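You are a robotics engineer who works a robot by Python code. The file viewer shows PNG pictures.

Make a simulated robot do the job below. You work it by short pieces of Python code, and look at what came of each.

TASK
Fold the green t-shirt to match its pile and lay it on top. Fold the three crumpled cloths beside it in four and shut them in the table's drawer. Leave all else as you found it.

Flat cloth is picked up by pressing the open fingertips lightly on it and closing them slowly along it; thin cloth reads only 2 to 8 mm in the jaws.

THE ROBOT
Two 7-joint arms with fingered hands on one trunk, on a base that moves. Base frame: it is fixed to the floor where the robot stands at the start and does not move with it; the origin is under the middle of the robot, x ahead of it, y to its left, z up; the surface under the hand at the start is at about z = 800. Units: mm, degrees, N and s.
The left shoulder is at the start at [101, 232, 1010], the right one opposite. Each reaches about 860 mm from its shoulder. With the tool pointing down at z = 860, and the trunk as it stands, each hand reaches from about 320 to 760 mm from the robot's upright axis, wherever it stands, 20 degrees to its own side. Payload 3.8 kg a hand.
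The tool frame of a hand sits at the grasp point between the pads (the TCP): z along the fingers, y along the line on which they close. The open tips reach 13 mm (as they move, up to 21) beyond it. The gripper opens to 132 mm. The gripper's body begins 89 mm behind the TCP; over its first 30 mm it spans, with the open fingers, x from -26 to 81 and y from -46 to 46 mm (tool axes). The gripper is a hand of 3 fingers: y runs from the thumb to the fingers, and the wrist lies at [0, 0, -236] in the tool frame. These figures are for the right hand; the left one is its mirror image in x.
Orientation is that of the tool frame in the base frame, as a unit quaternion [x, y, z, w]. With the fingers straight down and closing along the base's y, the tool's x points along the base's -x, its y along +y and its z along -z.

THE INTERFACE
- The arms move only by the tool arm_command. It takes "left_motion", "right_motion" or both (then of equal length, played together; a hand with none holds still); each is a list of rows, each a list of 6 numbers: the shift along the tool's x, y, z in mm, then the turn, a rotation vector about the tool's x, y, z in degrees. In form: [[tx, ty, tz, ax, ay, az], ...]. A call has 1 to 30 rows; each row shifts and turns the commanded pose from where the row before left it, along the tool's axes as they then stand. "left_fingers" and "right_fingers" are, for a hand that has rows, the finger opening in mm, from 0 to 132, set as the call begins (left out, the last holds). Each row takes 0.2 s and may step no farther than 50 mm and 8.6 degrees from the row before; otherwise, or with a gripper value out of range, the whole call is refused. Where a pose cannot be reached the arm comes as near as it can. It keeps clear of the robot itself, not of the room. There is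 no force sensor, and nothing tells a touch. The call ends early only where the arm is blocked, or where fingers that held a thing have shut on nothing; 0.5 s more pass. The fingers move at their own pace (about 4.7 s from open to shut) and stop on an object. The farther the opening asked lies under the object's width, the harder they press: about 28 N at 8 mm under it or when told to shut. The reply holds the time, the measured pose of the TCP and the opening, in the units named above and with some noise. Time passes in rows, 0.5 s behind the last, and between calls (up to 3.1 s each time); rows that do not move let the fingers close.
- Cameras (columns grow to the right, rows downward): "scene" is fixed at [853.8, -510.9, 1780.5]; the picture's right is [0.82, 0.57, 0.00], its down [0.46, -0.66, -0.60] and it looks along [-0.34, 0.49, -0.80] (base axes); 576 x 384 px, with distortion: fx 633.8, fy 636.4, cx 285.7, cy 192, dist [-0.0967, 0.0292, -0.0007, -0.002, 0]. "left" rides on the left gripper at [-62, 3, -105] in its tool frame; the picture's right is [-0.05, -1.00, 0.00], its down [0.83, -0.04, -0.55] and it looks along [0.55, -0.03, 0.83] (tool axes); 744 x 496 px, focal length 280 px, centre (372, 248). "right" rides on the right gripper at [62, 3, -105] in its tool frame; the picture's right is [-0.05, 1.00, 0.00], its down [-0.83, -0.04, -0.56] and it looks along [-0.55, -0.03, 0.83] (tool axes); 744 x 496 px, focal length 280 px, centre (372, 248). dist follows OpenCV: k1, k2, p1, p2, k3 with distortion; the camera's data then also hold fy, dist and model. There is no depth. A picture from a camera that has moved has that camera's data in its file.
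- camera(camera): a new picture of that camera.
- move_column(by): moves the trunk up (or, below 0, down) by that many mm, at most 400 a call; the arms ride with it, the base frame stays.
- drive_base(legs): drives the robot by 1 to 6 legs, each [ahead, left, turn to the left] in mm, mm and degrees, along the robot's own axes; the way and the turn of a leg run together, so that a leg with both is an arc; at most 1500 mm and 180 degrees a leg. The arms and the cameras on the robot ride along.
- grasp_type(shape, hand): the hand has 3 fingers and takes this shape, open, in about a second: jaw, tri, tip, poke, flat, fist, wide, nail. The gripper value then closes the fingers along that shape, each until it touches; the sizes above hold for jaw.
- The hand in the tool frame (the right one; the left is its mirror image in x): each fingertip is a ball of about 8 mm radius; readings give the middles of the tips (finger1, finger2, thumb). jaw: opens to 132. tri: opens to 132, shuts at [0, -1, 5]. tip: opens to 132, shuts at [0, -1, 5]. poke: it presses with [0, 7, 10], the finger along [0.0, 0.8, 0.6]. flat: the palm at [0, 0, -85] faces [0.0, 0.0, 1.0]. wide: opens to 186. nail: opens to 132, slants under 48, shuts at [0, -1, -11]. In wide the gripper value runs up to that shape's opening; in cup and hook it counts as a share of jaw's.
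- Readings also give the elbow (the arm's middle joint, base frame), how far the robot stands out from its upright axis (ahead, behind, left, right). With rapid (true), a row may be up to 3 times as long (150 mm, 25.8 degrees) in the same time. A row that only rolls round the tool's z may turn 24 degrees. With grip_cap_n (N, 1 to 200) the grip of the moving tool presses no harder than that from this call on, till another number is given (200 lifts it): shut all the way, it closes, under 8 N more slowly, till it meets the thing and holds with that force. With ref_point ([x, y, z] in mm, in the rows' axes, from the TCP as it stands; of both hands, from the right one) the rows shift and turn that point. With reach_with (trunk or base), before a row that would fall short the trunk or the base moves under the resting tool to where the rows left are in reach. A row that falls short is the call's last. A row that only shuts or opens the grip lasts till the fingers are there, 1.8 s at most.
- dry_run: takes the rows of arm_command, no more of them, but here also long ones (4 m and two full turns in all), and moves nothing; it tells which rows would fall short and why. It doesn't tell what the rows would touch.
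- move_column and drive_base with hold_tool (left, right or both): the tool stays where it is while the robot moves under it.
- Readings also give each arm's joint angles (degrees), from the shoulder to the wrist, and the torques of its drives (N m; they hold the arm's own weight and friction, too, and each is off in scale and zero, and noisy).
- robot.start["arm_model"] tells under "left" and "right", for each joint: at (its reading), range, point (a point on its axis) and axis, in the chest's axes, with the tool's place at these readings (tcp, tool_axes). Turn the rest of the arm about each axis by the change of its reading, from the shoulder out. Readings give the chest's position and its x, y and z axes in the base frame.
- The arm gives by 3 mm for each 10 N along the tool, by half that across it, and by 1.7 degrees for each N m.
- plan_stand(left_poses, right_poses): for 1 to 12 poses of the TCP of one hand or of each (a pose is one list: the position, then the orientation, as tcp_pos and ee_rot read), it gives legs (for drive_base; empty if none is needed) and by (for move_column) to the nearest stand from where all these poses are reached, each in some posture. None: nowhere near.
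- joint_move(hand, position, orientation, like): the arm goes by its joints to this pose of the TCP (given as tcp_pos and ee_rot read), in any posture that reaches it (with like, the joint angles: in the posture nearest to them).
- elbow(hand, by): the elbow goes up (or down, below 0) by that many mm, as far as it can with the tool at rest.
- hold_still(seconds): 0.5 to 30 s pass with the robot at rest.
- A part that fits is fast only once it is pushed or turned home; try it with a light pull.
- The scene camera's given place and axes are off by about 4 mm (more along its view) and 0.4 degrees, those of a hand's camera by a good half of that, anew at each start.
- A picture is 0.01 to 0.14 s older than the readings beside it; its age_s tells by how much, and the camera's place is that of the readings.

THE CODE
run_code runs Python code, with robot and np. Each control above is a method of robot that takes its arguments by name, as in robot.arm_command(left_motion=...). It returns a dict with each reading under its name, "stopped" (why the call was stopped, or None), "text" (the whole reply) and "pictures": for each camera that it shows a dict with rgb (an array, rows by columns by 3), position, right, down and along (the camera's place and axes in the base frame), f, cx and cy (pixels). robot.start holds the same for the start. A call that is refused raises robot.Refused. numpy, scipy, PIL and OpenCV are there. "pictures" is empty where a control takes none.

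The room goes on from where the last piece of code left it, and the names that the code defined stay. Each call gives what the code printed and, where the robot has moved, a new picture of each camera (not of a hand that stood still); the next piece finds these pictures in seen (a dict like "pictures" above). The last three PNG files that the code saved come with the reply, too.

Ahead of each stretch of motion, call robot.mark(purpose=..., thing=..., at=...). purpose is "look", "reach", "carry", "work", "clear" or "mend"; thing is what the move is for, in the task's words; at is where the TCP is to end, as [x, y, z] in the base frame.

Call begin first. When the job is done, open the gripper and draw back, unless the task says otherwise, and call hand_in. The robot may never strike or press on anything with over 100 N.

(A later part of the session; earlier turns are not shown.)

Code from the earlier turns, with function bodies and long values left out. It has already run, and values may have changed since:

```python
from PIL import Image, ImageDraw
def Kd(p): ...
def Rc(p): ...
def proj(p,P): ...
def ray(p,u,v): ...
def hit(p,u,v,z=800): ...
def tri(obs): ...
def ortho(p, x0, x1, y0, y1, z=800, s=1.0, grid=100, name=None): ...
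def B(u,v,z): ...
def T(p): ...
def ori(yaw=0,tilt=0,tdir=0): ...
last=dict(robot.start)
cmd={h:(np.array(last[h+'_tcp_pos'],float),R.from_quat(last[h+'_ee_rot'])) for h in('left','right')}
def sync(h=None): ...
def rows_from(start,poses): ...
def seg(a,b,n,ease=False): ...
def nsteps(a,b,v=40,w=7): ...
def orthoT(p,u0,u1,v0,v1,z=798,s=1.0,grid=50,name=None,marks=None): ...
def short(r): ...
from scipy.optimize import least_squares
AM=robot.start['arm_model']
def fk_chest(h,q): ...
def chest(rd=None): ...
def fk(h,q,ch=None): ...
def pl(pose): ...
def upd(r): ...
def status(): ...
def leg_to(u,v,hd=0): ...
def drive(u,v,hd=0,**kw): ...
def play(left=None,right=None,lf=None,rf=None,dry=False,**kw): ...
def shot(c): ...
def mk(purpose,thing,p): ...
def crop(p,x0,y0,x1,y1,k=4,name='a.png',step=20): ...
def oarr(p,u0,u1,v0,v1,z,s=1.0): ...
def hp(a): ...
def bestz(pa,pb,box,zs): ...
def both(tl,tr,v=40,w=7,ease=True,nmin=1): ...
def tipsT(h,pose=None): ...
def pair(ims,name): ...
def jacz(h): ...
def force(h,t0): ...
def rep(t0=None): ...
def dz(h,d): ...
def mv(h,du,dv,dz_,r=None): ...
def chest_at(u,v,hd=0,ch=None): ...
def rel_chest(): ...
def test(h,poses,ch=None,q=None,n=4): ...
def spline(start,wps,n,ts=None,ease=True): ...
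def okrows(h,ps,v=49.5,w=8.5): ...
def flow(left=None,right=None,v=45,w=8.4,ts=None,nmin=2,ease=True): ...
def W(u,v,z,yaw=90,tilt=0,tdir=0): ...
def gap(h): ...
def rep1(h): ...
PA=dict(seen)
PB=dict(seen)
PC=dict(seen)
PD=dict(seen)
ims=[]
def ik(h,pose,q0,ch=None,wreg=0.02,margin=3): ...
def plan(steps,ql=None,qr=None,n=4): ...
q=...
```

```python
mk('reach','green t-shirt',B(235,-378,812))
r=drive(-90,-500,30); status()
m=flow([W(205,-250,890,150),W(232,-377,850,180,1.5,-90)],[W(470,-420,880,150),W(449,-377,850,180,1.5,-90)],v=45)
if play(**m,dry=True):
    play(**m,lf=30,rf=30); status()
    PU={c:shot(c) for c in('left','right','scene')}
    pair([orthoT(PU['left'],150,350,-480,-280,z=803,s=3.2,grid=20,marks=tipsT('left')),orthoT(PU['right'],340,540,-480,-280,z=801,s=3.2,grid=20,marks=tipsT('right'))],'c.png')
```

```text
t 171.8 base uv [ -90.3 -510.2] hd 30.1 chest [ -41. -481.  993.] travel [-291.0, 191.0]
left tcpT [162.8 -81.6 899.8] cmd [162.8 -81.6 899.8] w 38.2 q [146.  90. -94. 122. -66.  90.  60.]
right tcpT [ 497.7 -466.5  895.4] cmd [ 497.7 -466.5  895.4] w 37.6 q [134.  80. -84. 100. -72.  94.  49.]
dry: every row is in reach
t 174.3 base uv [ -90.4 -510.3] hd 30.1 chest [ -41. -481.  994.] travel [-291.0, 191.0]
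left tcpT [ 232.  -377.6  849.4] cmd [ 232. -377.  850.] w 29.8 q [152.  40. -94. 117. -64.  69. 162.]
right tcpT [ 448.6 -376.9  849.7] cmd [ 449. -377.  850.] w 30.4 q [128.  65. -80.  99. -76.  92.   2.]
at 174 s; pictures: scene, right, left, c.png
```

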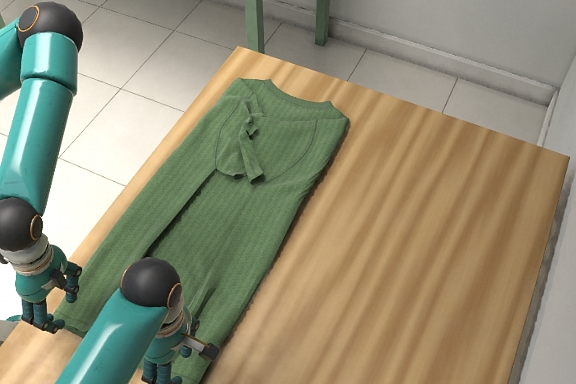

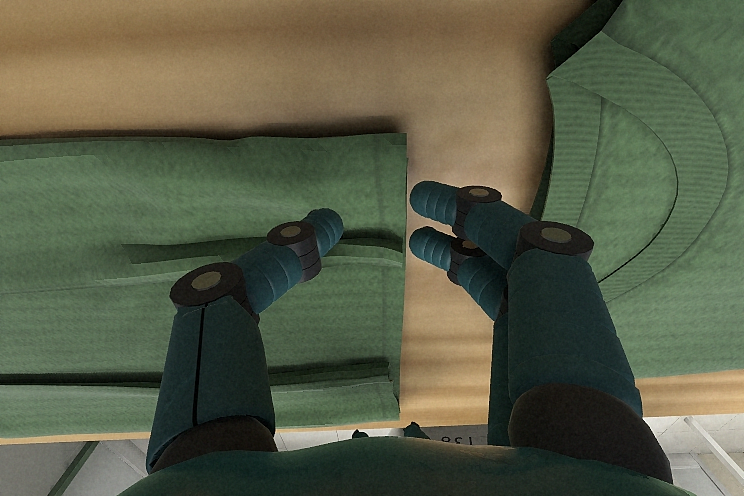

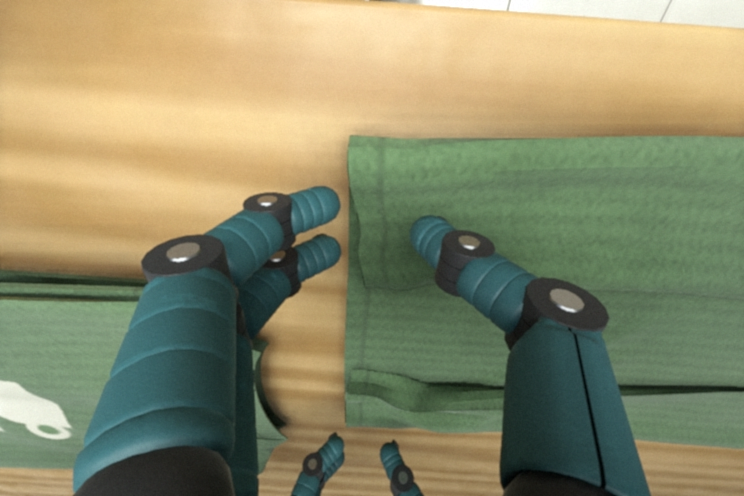

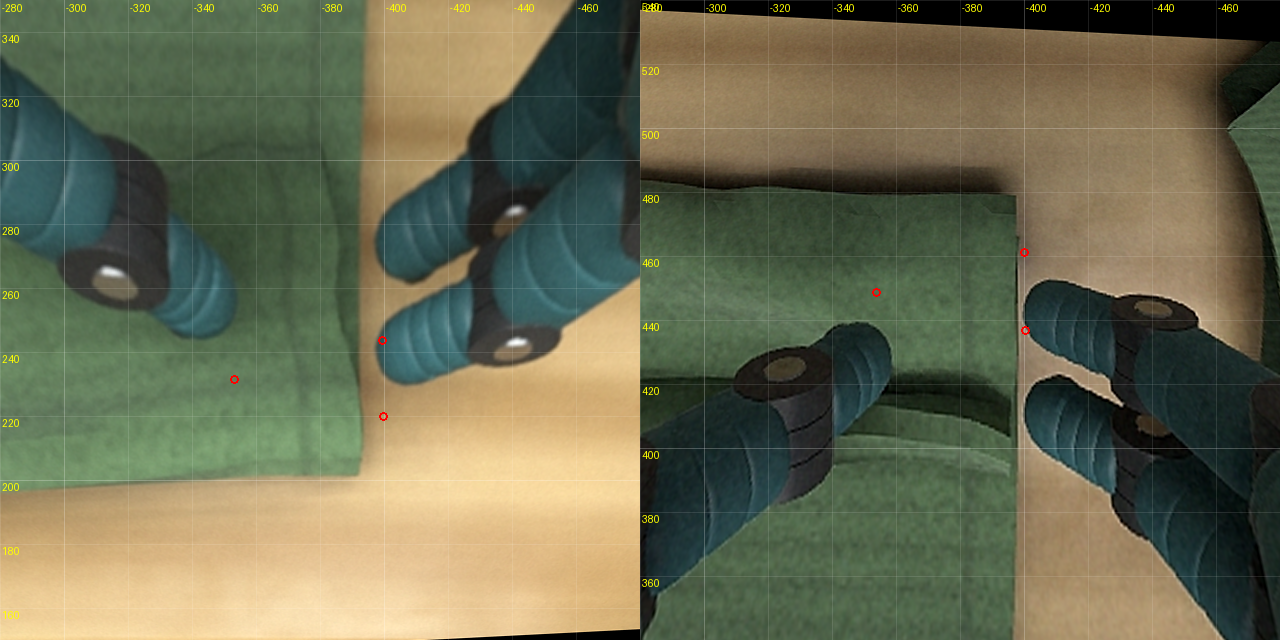

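```python
def press(tl=None,tr=None,want=2.3,z0={'left':811.5,'right':809.0},v=14):
    """go down to the surface; tl/tr: (u,v,rot)"""
    tg={h:t for h,t in(('left',tl),('right',tr)) if t is not None}
    m=flow(**{h:[(B(t[0],t[1],z0[h]+7),t[2])] for h,t in tg.items()},v=v)
    for h,t in tg.items(): m[h]+=seg(m[h][-1],(B(t[0],t[1],z0[h]),t[2]),2)
    play(**m)
    for it in range(3):
        lag={h:last[h+'_tcp_pos'][2]-cmd[h][0][2] for h in tg}
        print('lag',{h:round(x,1) for h,x in lag.items()},'z',{h:last[h+'_tcp_pos'][2] for h in tg})
        a={h:[dz(h,-min(2.5,want-lag[h]+0.6))] for h in tg if lag[h]<want-0.7}
        if not a: break
        play(**a)
def shut(hands,w):
    n=int(np.ceil(w/5.6))+1
    play(**{h:[cmd[h]]*n for h in hands},**{('lf' if h=='left' else 'rf'):0 for h in hands})
    for h in hands: print(h,'gap',gap(h),last[h+'_fingertips'],'w',last[h+'_width'])
press((234,-365,ori(180,1.5,-90)),(449,-370,ori(180,1.5,-90)))
mk('work','green t-shirt',B(234,-365,812))
shut(['left','right'],30)
```

```text
lag {'left': np.float64(3.7), 'right': np.float64(4.0)} z {'left': 815.2, 'right': 813.0}
left gap 18.4 [[-11.8, 4.3, 4.8], [11.6, 3.8, 6.1], [0.0, -14.3, 2.9]] w 3.6
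right gap 17.3 [[12.0, 5.2, 4.6], [-12.1, 7.6, 5.2], [0.4, -10.9, 3.4]] w 1.9
at 179 s; pictures: scene, right, left
```

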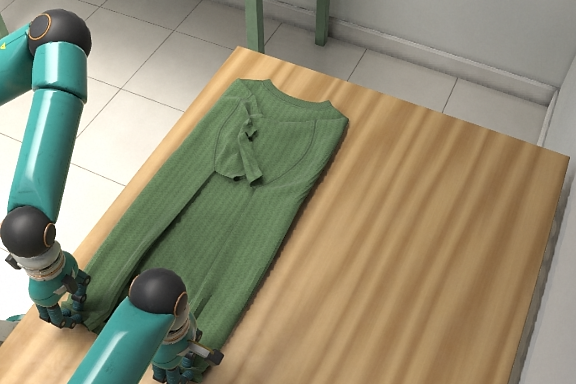

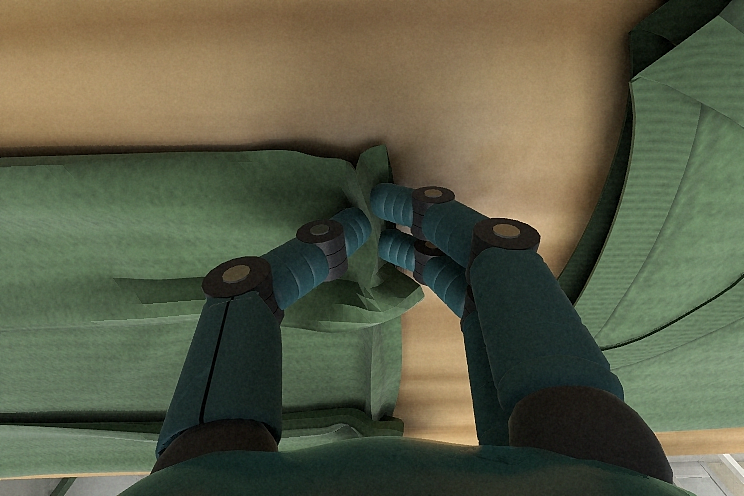

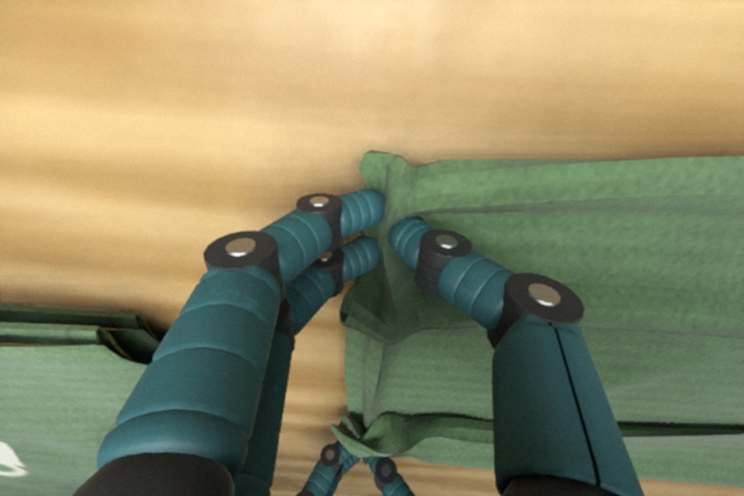

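```python
mk('work','green t-shirt',B(234,205,840))
play(**flow([W(234,-352,880,180),W(233,-312,958,180)],[W(449,-357,880,180),W(450,-317,958,180)],v=28)); print(gap('left'),gap('right'))
a=shot('scene'); Image.fromarray(a['rgb']).save('a.png')
x,y,hd=last['robot x, y, heading']; b=T([x,y,0])
r=drive(b[0],b[1]+440,hd-9.2); status(); print(gap('left'),gap('right'))
PV={c:shot(c) for c in('left','right','scene')}
orthoT(PV['scene'],100,700,-480,380,z=805,s=1.5,name='b.png')
```

```text
13.6 15.0
t 185.0 base uv [-94.1 -67.4] hd 29.9 chest [-45. -35. 993.] travel [-291.0, 191.0]
left tcpT [228.7 134.5 957.8] cmd [228.7 134.5 957.8] w 1.9 q [156.  52. -86. 111. -54.  86. 150.]
right tcpT [445.7 129.8 957.7] cmd [445.7 129.8 957.7] w 2.0 q [139.  54. -78.  80. -71. 102.  -2.]
13.6 15.0
at 185 s; pictures: scene, right, left, a.png, b.png
```

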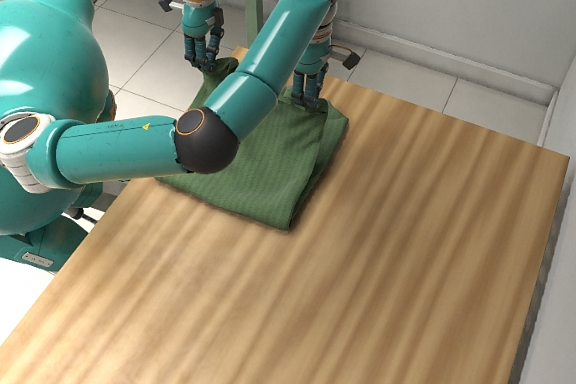

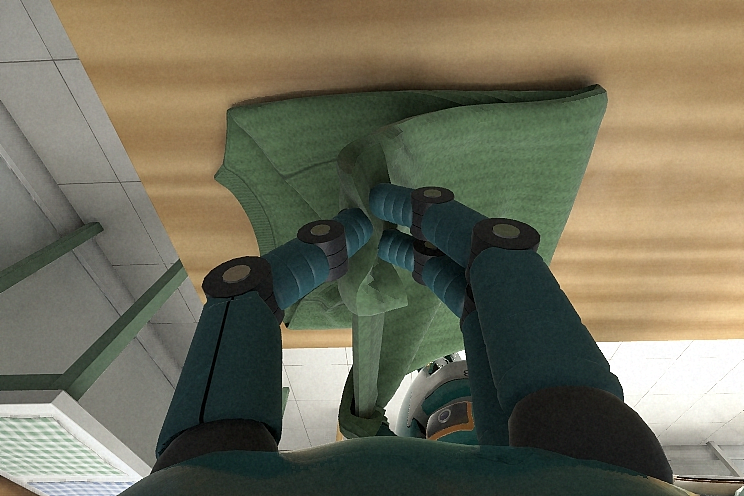

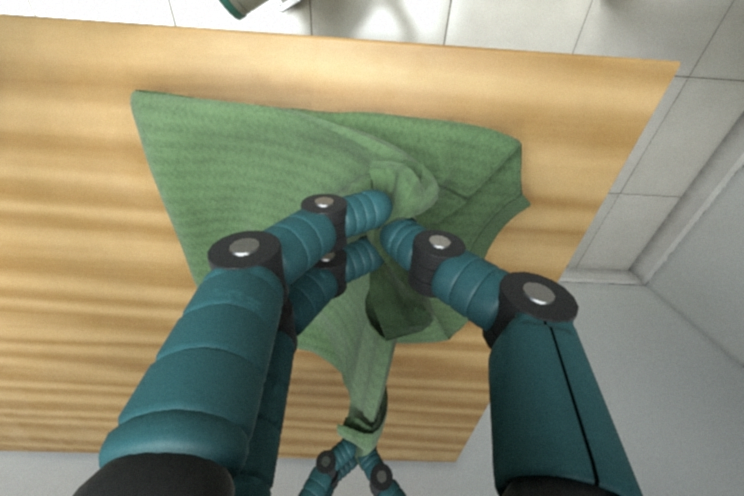

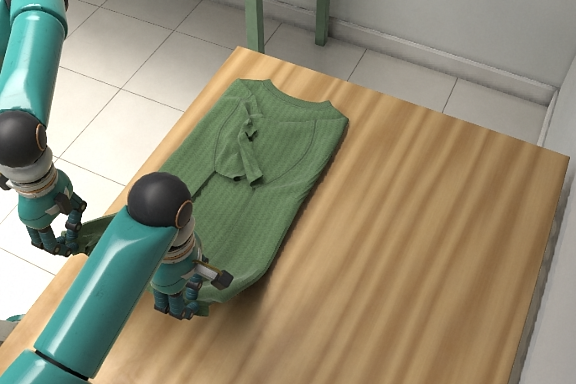

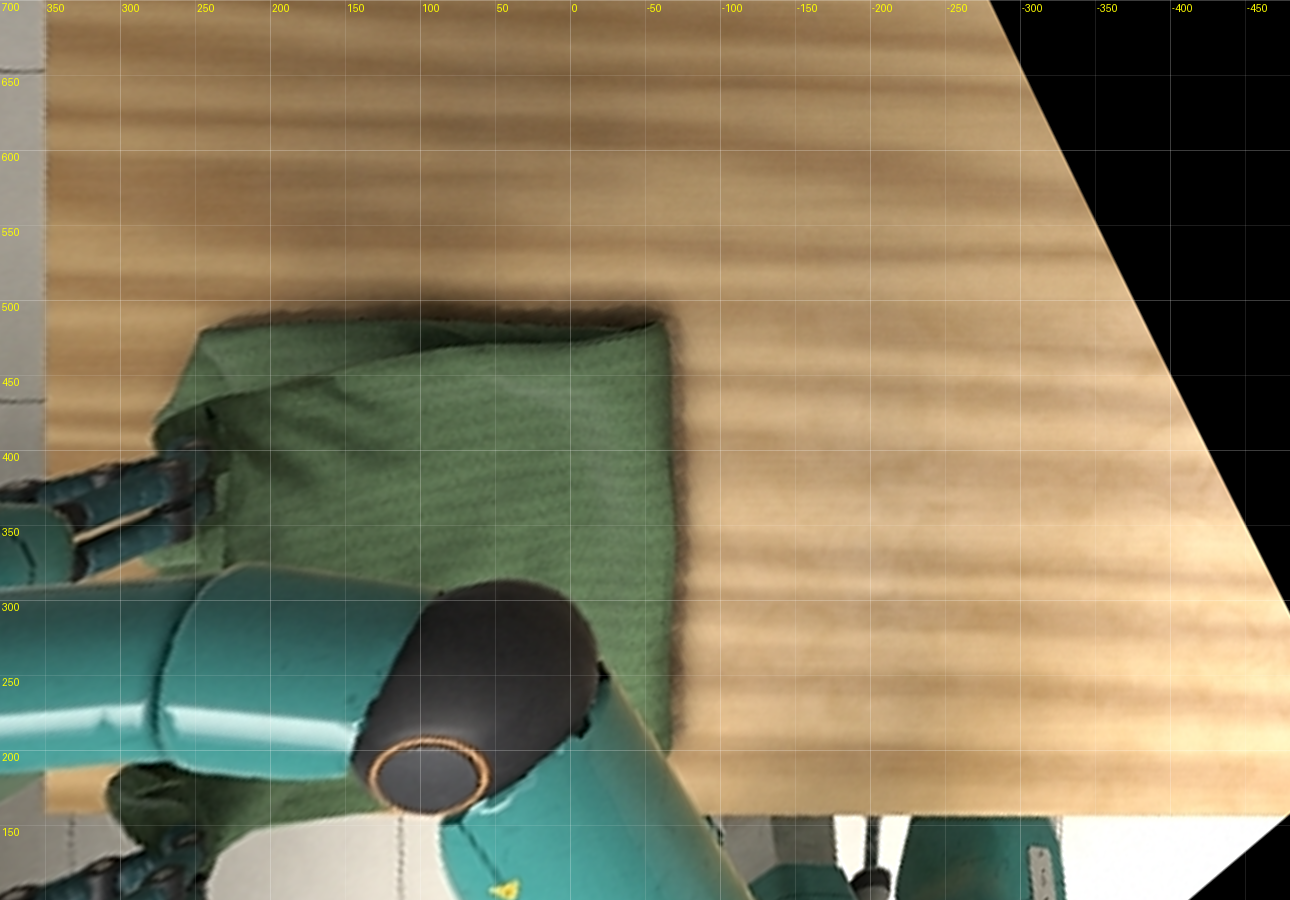

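```python
m=flow([W(236,168,895,180,12,-90),W(238,196,843,180,22,-90)],[W(452,165,895,180,12,-90),W(453,192,841,180,22,-90)],v=22,w=6)
if play(**m,dry=True):
    play(**m); status(); print(gap('left'),gap('right'))
    PW={c:shot(c) for c in('left','right','scene')}
    orthoT(PW['scene'],100,700,-480,380,z=808,s=1.5,name='b.png')
```

```text
dry: every row is in reach
t 187.2 base uv [-94.  -67.7] hd 29.9 chest [-44. -36. 993.] travel [-291.0, 191.0]
left tcpT [237.6 195.6 842.8] cmd [238. 196. 843.] w 1.5 q [132.  69. -87. 117. -59.  68. 131.]
right tcpT [453.  191.9 841.4] cmd [453. 192. 841.] w 2.4 q [135.  23. -93.  40. -76. 110. -16.]
11.7 15.0
at 187 s; pictures: scene, right, left, b.png
```

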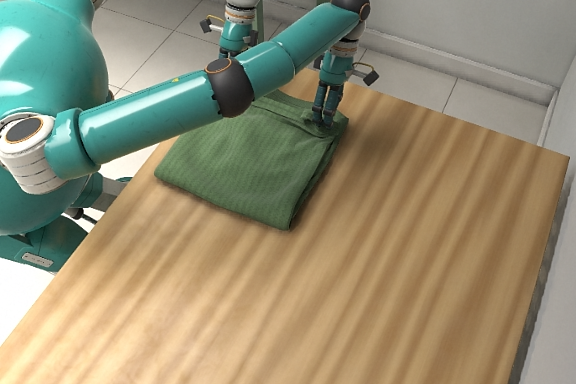

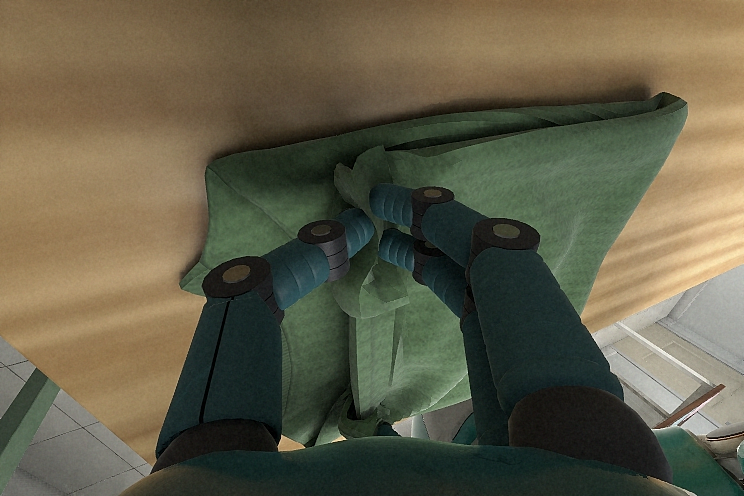

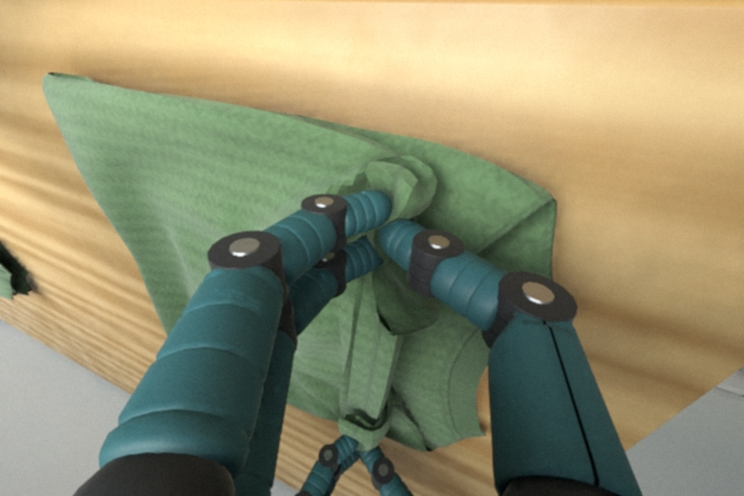

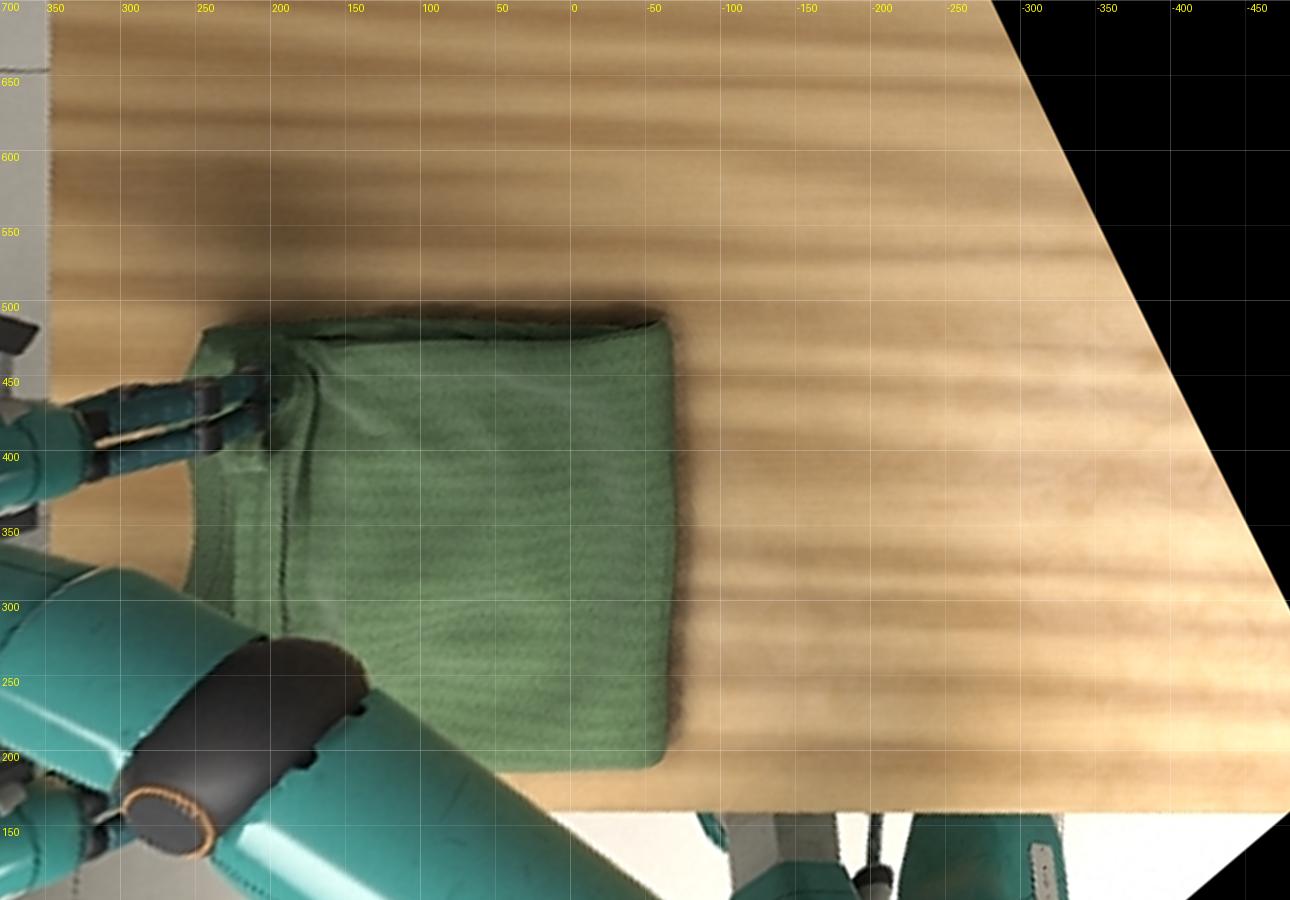

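```python
mk('clear','green t-shirt',B(238,255,905))
l=seg(cmd['left'],W(238,221,843,180,10,90),7); r_=seg(cmd['right'],W(453,217,841,180,10,90),7)
l+=seg(l[-1],W(238,255,843,180,10,90),4); r_+=seg(r_[-1],W(453,251,841,180,10,90),4)
l+=seg(l[-1],W(238,255,905,180,3,90),3); r_+=seg(r_[-1],W(453,251,903,180,3,90),3)
if play(left=l,right=r_,dry=True):
    play(left=l,right=r_,lf=36,rf=36); status()
    PX={c:shot(c) for c in('left','right','scene')}
    orthoT(PX['scene'],100,700,-200,380,z=812,s=2,name='b.png')
```

```text
dry: every row is in reach
t 190.6 base uv [-94.1 -67.8] hd 29.9 chest [-44. -36. 993.] travel [-291.0, 191.0]
left tcpT [237.7 254.4 905.8] cmd [238. 255. 905.] w 37.2 q [149.  66. -92. 114. -65.  87. 137.]
right tcpT [452.7 250.3 903.3] cmd [453. 251. 903.] w 36.6 q [138.  33. -82.  53. -74.  94. -10.]
at 191 s; pictures: scene, right, left, b.png
```

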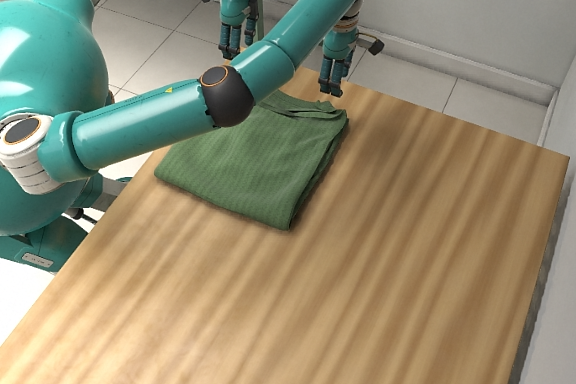

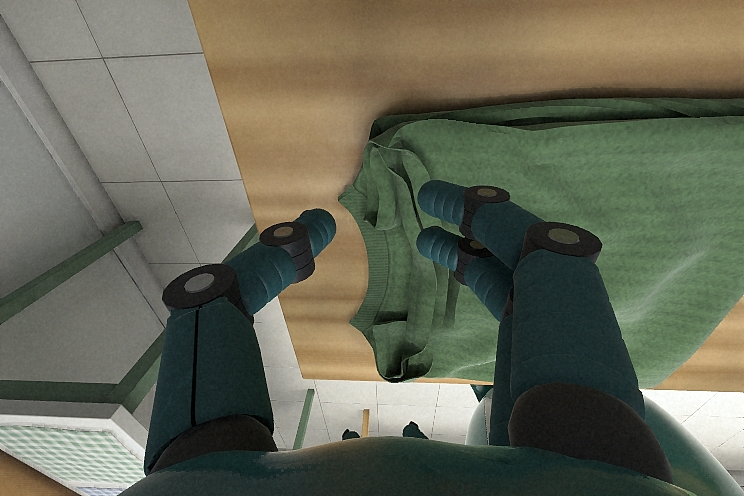

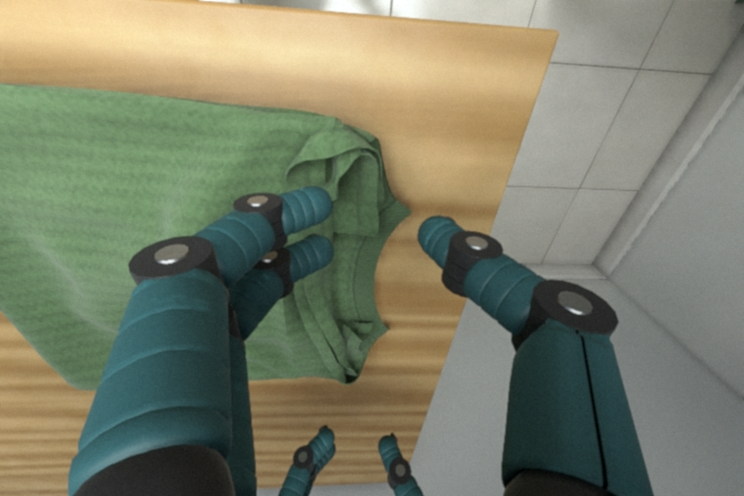

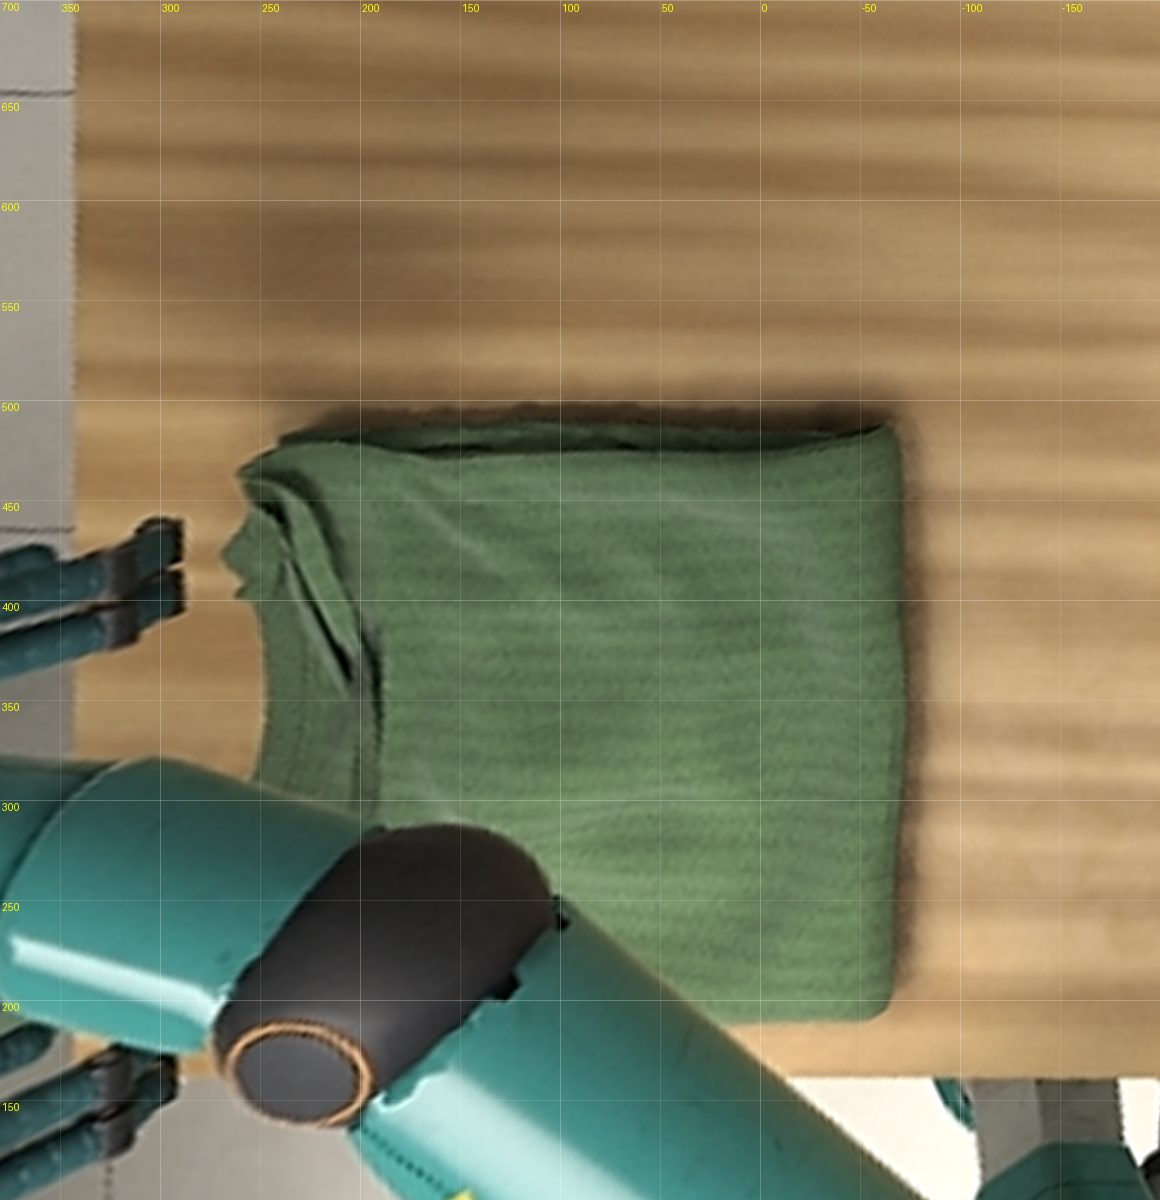

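```python
for b in [(-90,-250,30),(-110,-230,30),(-90,-290,35)]:
    q=plan([(b,W(228,-45,880,180,18,90),W(448,-45,880,180,18,90)),(b,W(228,-45,815,180,18,90),W(448,-45,815,180,18,90)),(b,W(228,20,1000,180),W(448,20,1000,180))])
print(robot.plan_stand(left_poses=[pl(W(228,20,1200,180)),pl(W(338,130,1200,90))],right_poses=[pl(W(448,20,1200,180)),pl(W(338,-90,1200,90))])['text'])
m=flow([W(228,150,1200,180)],[W(448,150,1200,180)])
play(**m,dry=True)
```

```text
(-90, -250, 30) | l [228 -45 880] q[156  40 -94 116 -66  88 162] e0/0 | r [448 -45 880] q[128  66 -77  99 -76  76   2] e0/0 
(-90, -250, 30) | l [228 -45 815] q[150  37 -99 119 -74  82 167] e0/0 | r [448 -45 815] q[123  65 -80 101 -82  69   3] e0/0 
(-90, -250, 30) | l [ 228   20 1000] q[157  63 -85 108 -53  95 140] e0/0 | r [ 448   20 1000] q[146  36 -81  51 -71 107 -11] e0/0 
(-110, -230, 30) | l [228 -45 880] q[156  36 -94 111 -66  88 161] e0/0 | r [448 -45 880] q[127  69 -77  98 -75  76  -2] e0/0 
(-110, -230, 30) | l [228 -45 815] q[151  32 -98 113 -73  83 165] e0/0 | r [448 -45 815] q[121  68 -80 100 -81  69  -1] e0/0 
(-110, -230, 30) | l [ 228   20 1000] q[156  57 -85 104 -54  95 141] e0/0 | r [ 448   20 1000] q[145  39 -81  52 -72 107 -13] e0/0 
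(-90, -290, 35) | l [228 -45 880] q[154  41 -94 114 -69  88 155] e0/0 | r [448 -45 880] q[128  67 -78  97 -77  76   4] e0/0 
(-90, -290, 35) | l [228 -45 815] q[149  38 -99 117 -77  83 159] e0/0 | r [448 -45 815] q[123  66 -81 100 -82  69   6] e0/0 
(-90, -290, 35) | l [ 228   20 1000] q[155  60 -85 102 -55  96 131] e0/0 | r [ 448   20 1000] q[146  36 -82  46 -72 107 -11] e0/0 
legs: [[75.0, -75.0, 0.0]]
by: 100.0
dry: left hand would fall short: row 8, 9 (row 8: joint 1, 6 at its end (1 is at the shoulder); short by 19.0 mm and 0.0 degrees; the last pose is in reach with the trunk moved by 50.0 mm; with reach_with the robot looks for a place from which the rows are in reach)
right hand would fall short: row 7, 8, 9 (row 7: joint 6 at its end (1 is at the shoulder); short by 26.0 mm and 0.0 degrees; the last pose is in reach with the trunk moved by 100.0 mm; with reach_with the robot looks for a place from which the rows are in reach)
at 191 s; pictures: scene
```

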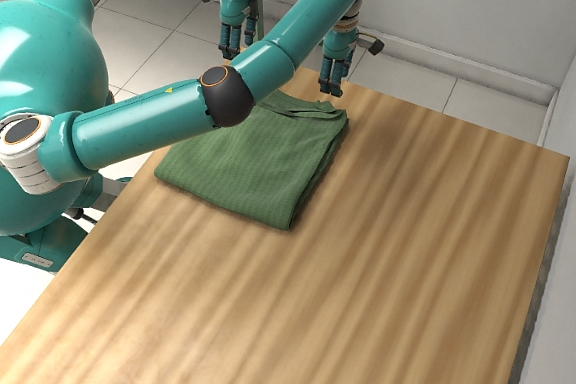

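```python
mk('reach','green t-shirt',B(228,-40,815))
r=drive(-95,-280,35); status()
m=flow([W(228,-30,885,180,3,90),W(228,-42,858,180,4,90)],[W(448,-25,885,180,3,90),W(448,-42,858,180,4,90)],v=35)
if play(**m,dry=True):
    play(**m,lf=42,rf=42); status()
    PY={c:shot(c) for c in('left','right','scene')}
    pair([orthoT(PY['left'],150,350,-140,60,z=808,s=3.2,grid=20,marks=tipsT('left')),orthoT(PY['right'],340,540,-140,60,z=806,s=3.2,grid=20,marks=tipsT('right'))],'c.png')
```

```text
t 192.9 base uv [ -95.1 -274.5] hd 35.3 chest [ -48. -244.  993.] travel [-290.0, 192.0]
left tcpT [206.4  70.6 905.4] cmd [206.4  70.6 905.4] w 37.2 q [149.  66. -92. 114. -65.  87. 137.]
right tcpT [420.9  86.6 902.9] cmd [420.9  86.6 902.9] w 36.6 q [138.  33. -82.  53. -74.  94. -10.]
dry: every row is in reach
t 194.6 base uv [ -95.2 -275. ] hd 35.3 chest [ -49. -245.  993.] travel [-290.0, 192.0]
left tcpT [227.6 -43.5 858.7] cmd [228. -42. 858.] w 42.7 q [148.  47. -92. 115. -68.  79. 150.]
right tcpT [447.5 -43.2 858.5] cmd [448. -42. 858.] w 41.8 q [130.  60. -82.  89. -76.  88.   3.]
at 195 s; pictures: scene, right, left, c.png
```

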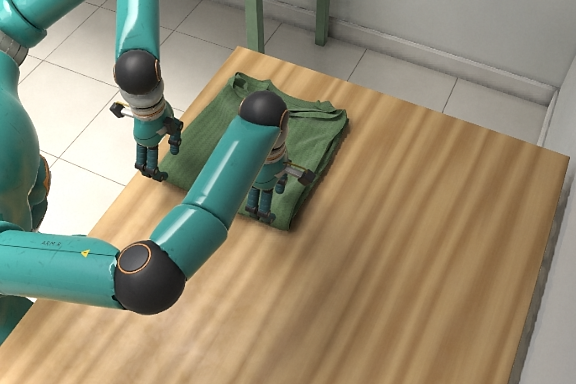

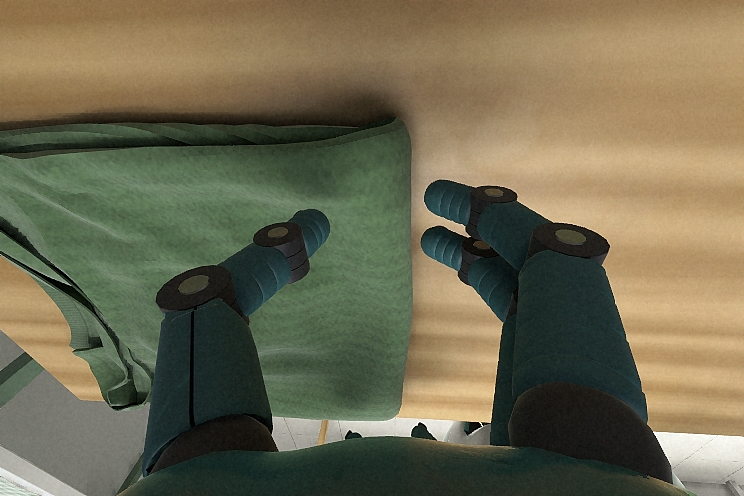

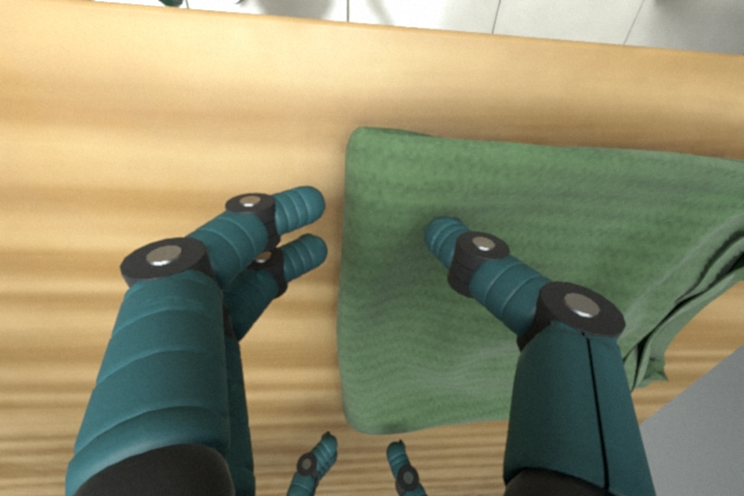

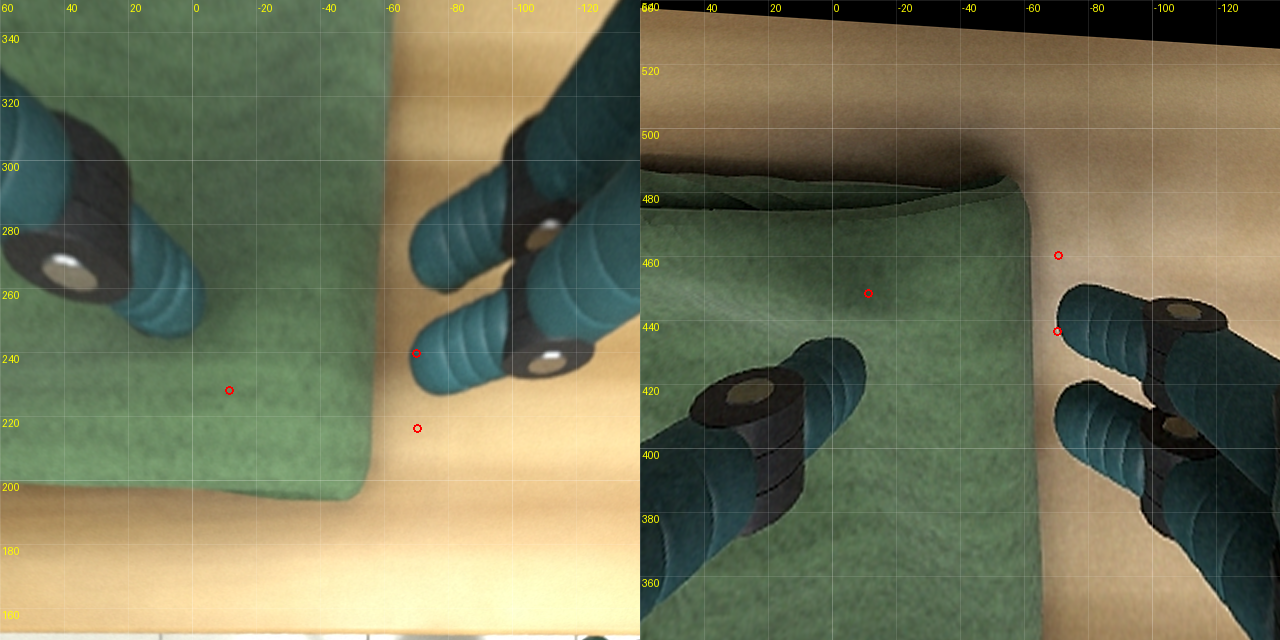

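```python
press((230,-37,ori(180,4,90)),(447,-43,ori(180,4,90)),z0={'left':814,'right':811.5})
mk('carry','green t-shirt',B(440,-790,845))
shut(['left','right'],42)
```

```text
lag {'left': np.float64(1.9), 'right': np.float64(2.3)} z {'left': 815.9, 'right': 813.8}
left gap 24.1 [[-12.2, -0.1, 2.3], [12.5, 1.1, 4.1], [-0.4, -23.6, 1.2]] w 12.9
right gap 21.2 [[12.6, -1.3, 3.0], [-12.0, -0.5, 3.9], [0.2, -22.1, 3.4]] w 9.9
at 201 s; pictures: scene, right, left
```

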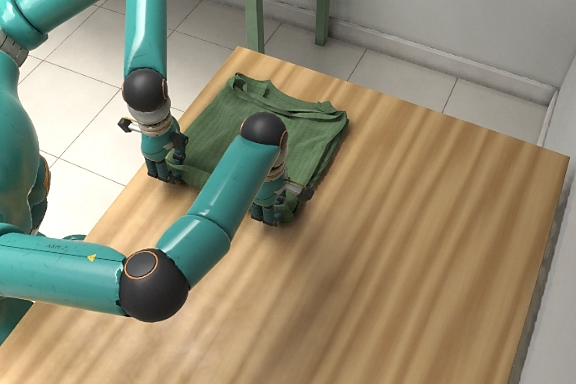

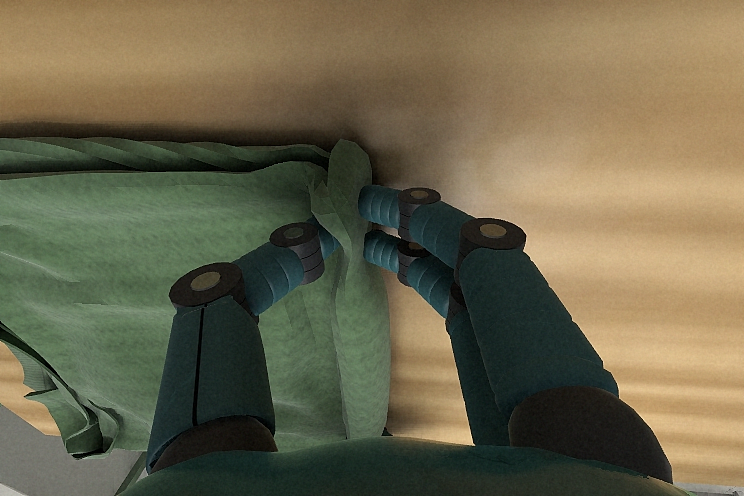

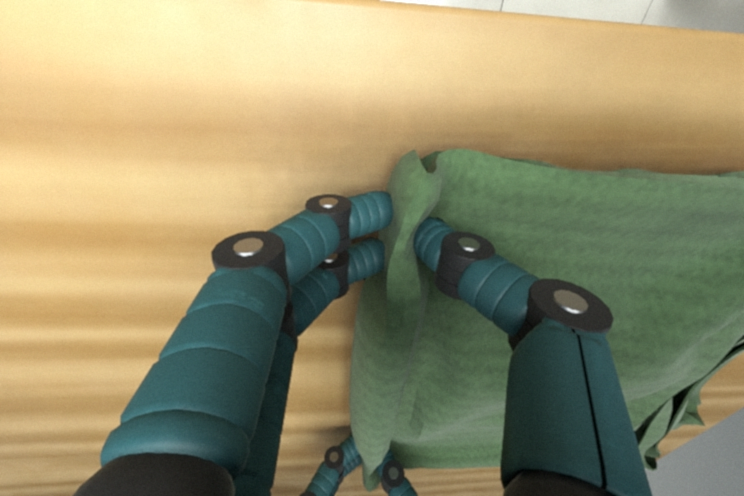

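```python
m=flow([W(230,-30,860,180,2,90),W(230,25,1010,180)],[W(447,-36,860,180,2,90),W(447,22,1010,180)],v=30)
if play(**m,dry=True):
    play(**m); print(gap('left'),gap('right'))
    a=shot('scene'); Image.fromarray(a['rgb']).save('a.png')
    if gap('left')>8 and gap('right')>8:
        r=upd(robot.move_column(by=185)); sync(); status(); print(gap('left'),gap('right')); print(last['chest axes'],last['stands out'])
        print([np.round((ori(180).inv()*cmd[h][1]).as_rotvec(degrees=True),1) for h in cmd])
```

```text
dry: every row is in reach
22.7 21.2
t 205.0 base uv [ -95.1 -275. ] hd 35.3 chest [ -74. -263. 1125.] travel [-422.0, 59.0]
left tcpT [ 230.8   24.8 1140.2] cmd [ 230.8   24.8 1140.2] w 12.2 q [144.  54. -89.  93. -54.  94. 124.]
right tcpT [ 447.5   21.7 1139.8] cmd [ 447.5   21.7 1139.8] w 9.9 q [134.  28. -85.  29. -71. 108. -23.]
22.0 21.2
[[0.6675, 0.6561, -0.3522], [-0.7009, 0.7132, 0.0002], [0.2513, 0.2468, 0.9359]] [690.0, 280.0, 390.0, 300.0]
[array([ 0. , -0.2, -0.3]), array([-0. ,  0.1, -0.2])]
at 205 s; pictures: scene, right, left, a.png
```

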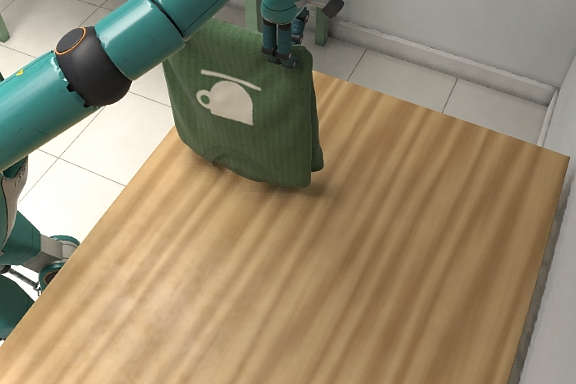

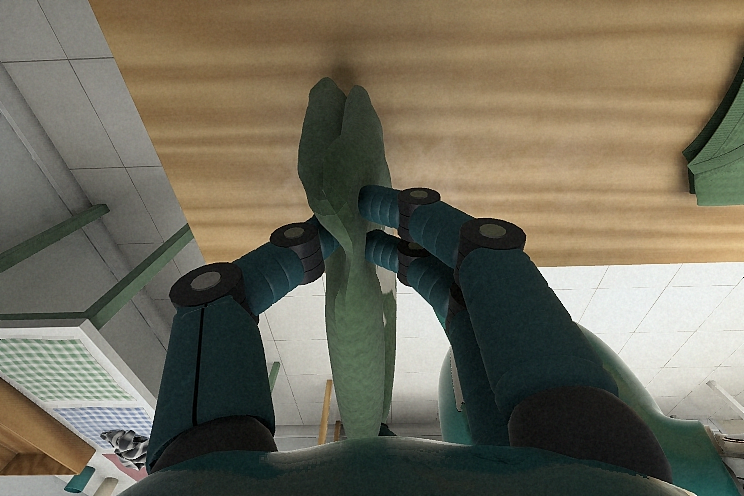

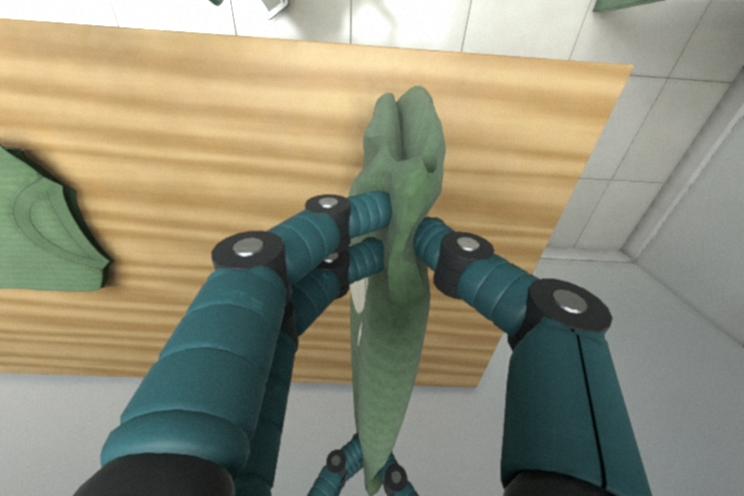

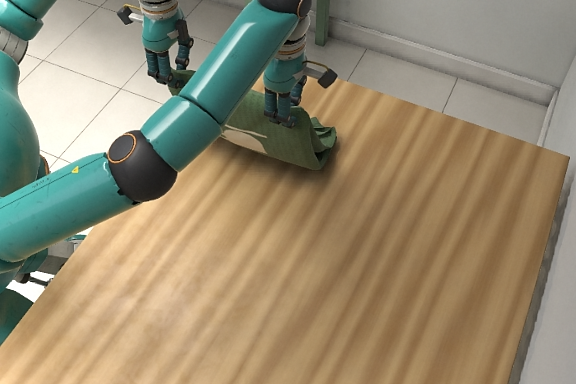

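```python
def hitu(p,x,y,u):
    o=T(p['position']);d=T(ray(p,x,y)); return o+d*(u-o[0])/d[0]
crop(PD['left'],300,270,480,496,5,'a.png',10)
for n,(x,y) in dict(a=(368,327),b=(392,350),c=(376,440),d=(361,410),h1=(368,379),h2=(364,403),corner=(379,455)).items(): print(n,np.round(hitu(PD['left'],x,y,165)))
CHrel=rel_chest();print(CHrel[0],CHrel[1].as_euler('zyx',degrees=True))
def RF(base,a,l,z,yaw,tilt=0,tdir=0):
    u,v,hd=base;c,s=np.cos(np.radians(hd)),np.sin(np.radians(hd))
    return W(u+a*c-l*s,v+a*s+l*c,z,yaw+hd,tilt,tdir+hd)
def pairpose(base,a,l,z,ang,tilt=0):
    c,s=np.cos(np.radians(ang)),np.sin(np.radians(ang));d=108.3
    return RF(base,a+d*c,l+d*s,z,ang,tilt,ang-90),RF(base,a-d*c,l-d*s,z,ang,tilt,ang-90)
b0=(-95.1,-275,35.3)
st=[(b0,)+pairpose(b0,a,l,z,ang) for a,l,z,ang in[(500,0,1180,135),(470,0,1195,90),(470,0,1195,60),(480,30,1195,35)]]
q=plan(st)
for b1 in[(-30,-400,-35),(-40,-440,-35)]:
    plan([(b1,W(546.5,-470,1195,0),W(330,-470,1195,0)),(b1,W(546.5,-560,1080,0),W(330,-560,1080,0)),(b1,W(546.5,-680,960,0,10,90),W(330,-680,960,0,10,90)),(b1,W(546.5,-795,855,0,20,90),W(330,-795,855,0,20,90))],q['left'],q['right'])
```

```text
a [ 165. -584.  638.]
b [ 165. -573.  765.]
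c [  165. -1251.   750.]
d [  165. -1177.   628.]
h1 [ 165. -877.  660.]
h2 [  165. -1086.   646.]
corner [  165. -1344.   782.]
[  24.20681347   -2.61728517 1124.7       ] [2.76898917e-03 2.06224682e+01 8.73451573e-03]
(-95.1, -275, 35.3) | l [ 206   32 1180] q[146  57 -86  92 -52 100 114] e0/0 | r [ 420   -4 1180] q[138  36 -83  43 -68 110  -4] e0/0 
(-95.1, -275, 35.3) | l [ 226   85 1195] q[140  56 -79  81 -59 108  61] e0/0 | r [ 351  -92 1195] q[145  56 -86  81 -55 105  59] e0/0 
(-95.1, -275, 35.3) | l [ 278  104 1195] q[138  47 -77  65 -65 111  23] e0/0 | r [ 298 -111 1195] q[151  59 -90  92 -49 100  96] e0/0 
(-95.1, -275, 35.3) | l [ 316  129 1195] q[139  39 -82  46 -68 112 -14] e0/0 | r [ 243  -75 1195] q[157  51 -94  91 -44  95 126] e0/0 
(-30, -400, -35) | l [ 546 -470 1195] q[139  71 -86  74 -65 112 -18] e0/0 | r [ 330 -470 1195] q[161  21 -91  68 -38  94 134] e0/0 
(-30, -400, -35) | l [ 546 -560 1080] q[129  61 -88  76 -68  97 -13] e0/0 | r [ 330 -560 1080] q[151  33 -98  91 -47  78 134] e0/0 
(-30, -400, -35) | l [ 546 -680  960] q[120  25 -94  33 -73  98 -24] e0/0 | r [ 330 -680  960] q[ 133   48 -104   98  -55   65  120] e0/0 
(-30, -400, -35) | l [ 546 -795  855] q[113   5 -94  11 -82  84 -27] e68/68 | r [ 330 -795  855] q[ 114   54 -104   83  -52   64   94] e0/0 
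(-40, -440, -35) | l [ 546 -470 1195] q[141  77 -90  77 -64 112 -22] e0/0 | r [ 330 -470 1195] q[163  14 -90  59 -37  96 134] e0/0 
(-40, -440, -35) | l [ 546 -560 1080] q[130  68 -92  81 -66  96 -15] e0/0 | r [ 330 -560 1080] q[153  27 -97  86 -46  78 136] e0/0 
(-40, -440, -35) | l [ 546 -680  960] q[121  36 -97  50 -70  94 -19] e0/0 | r [ 330 -680  960] q[ 135   43 -104   97  -54   63  124] e0/0 
(-40, -440, -35) | l [ 546 -795  855] q[112   7 -96  11 -80  87 -29] e51/51 | r [ 330 -795  855] q[ 116   51 -105   86  -53   61   99] e0/0
at 205 s; pictures: a.png
```

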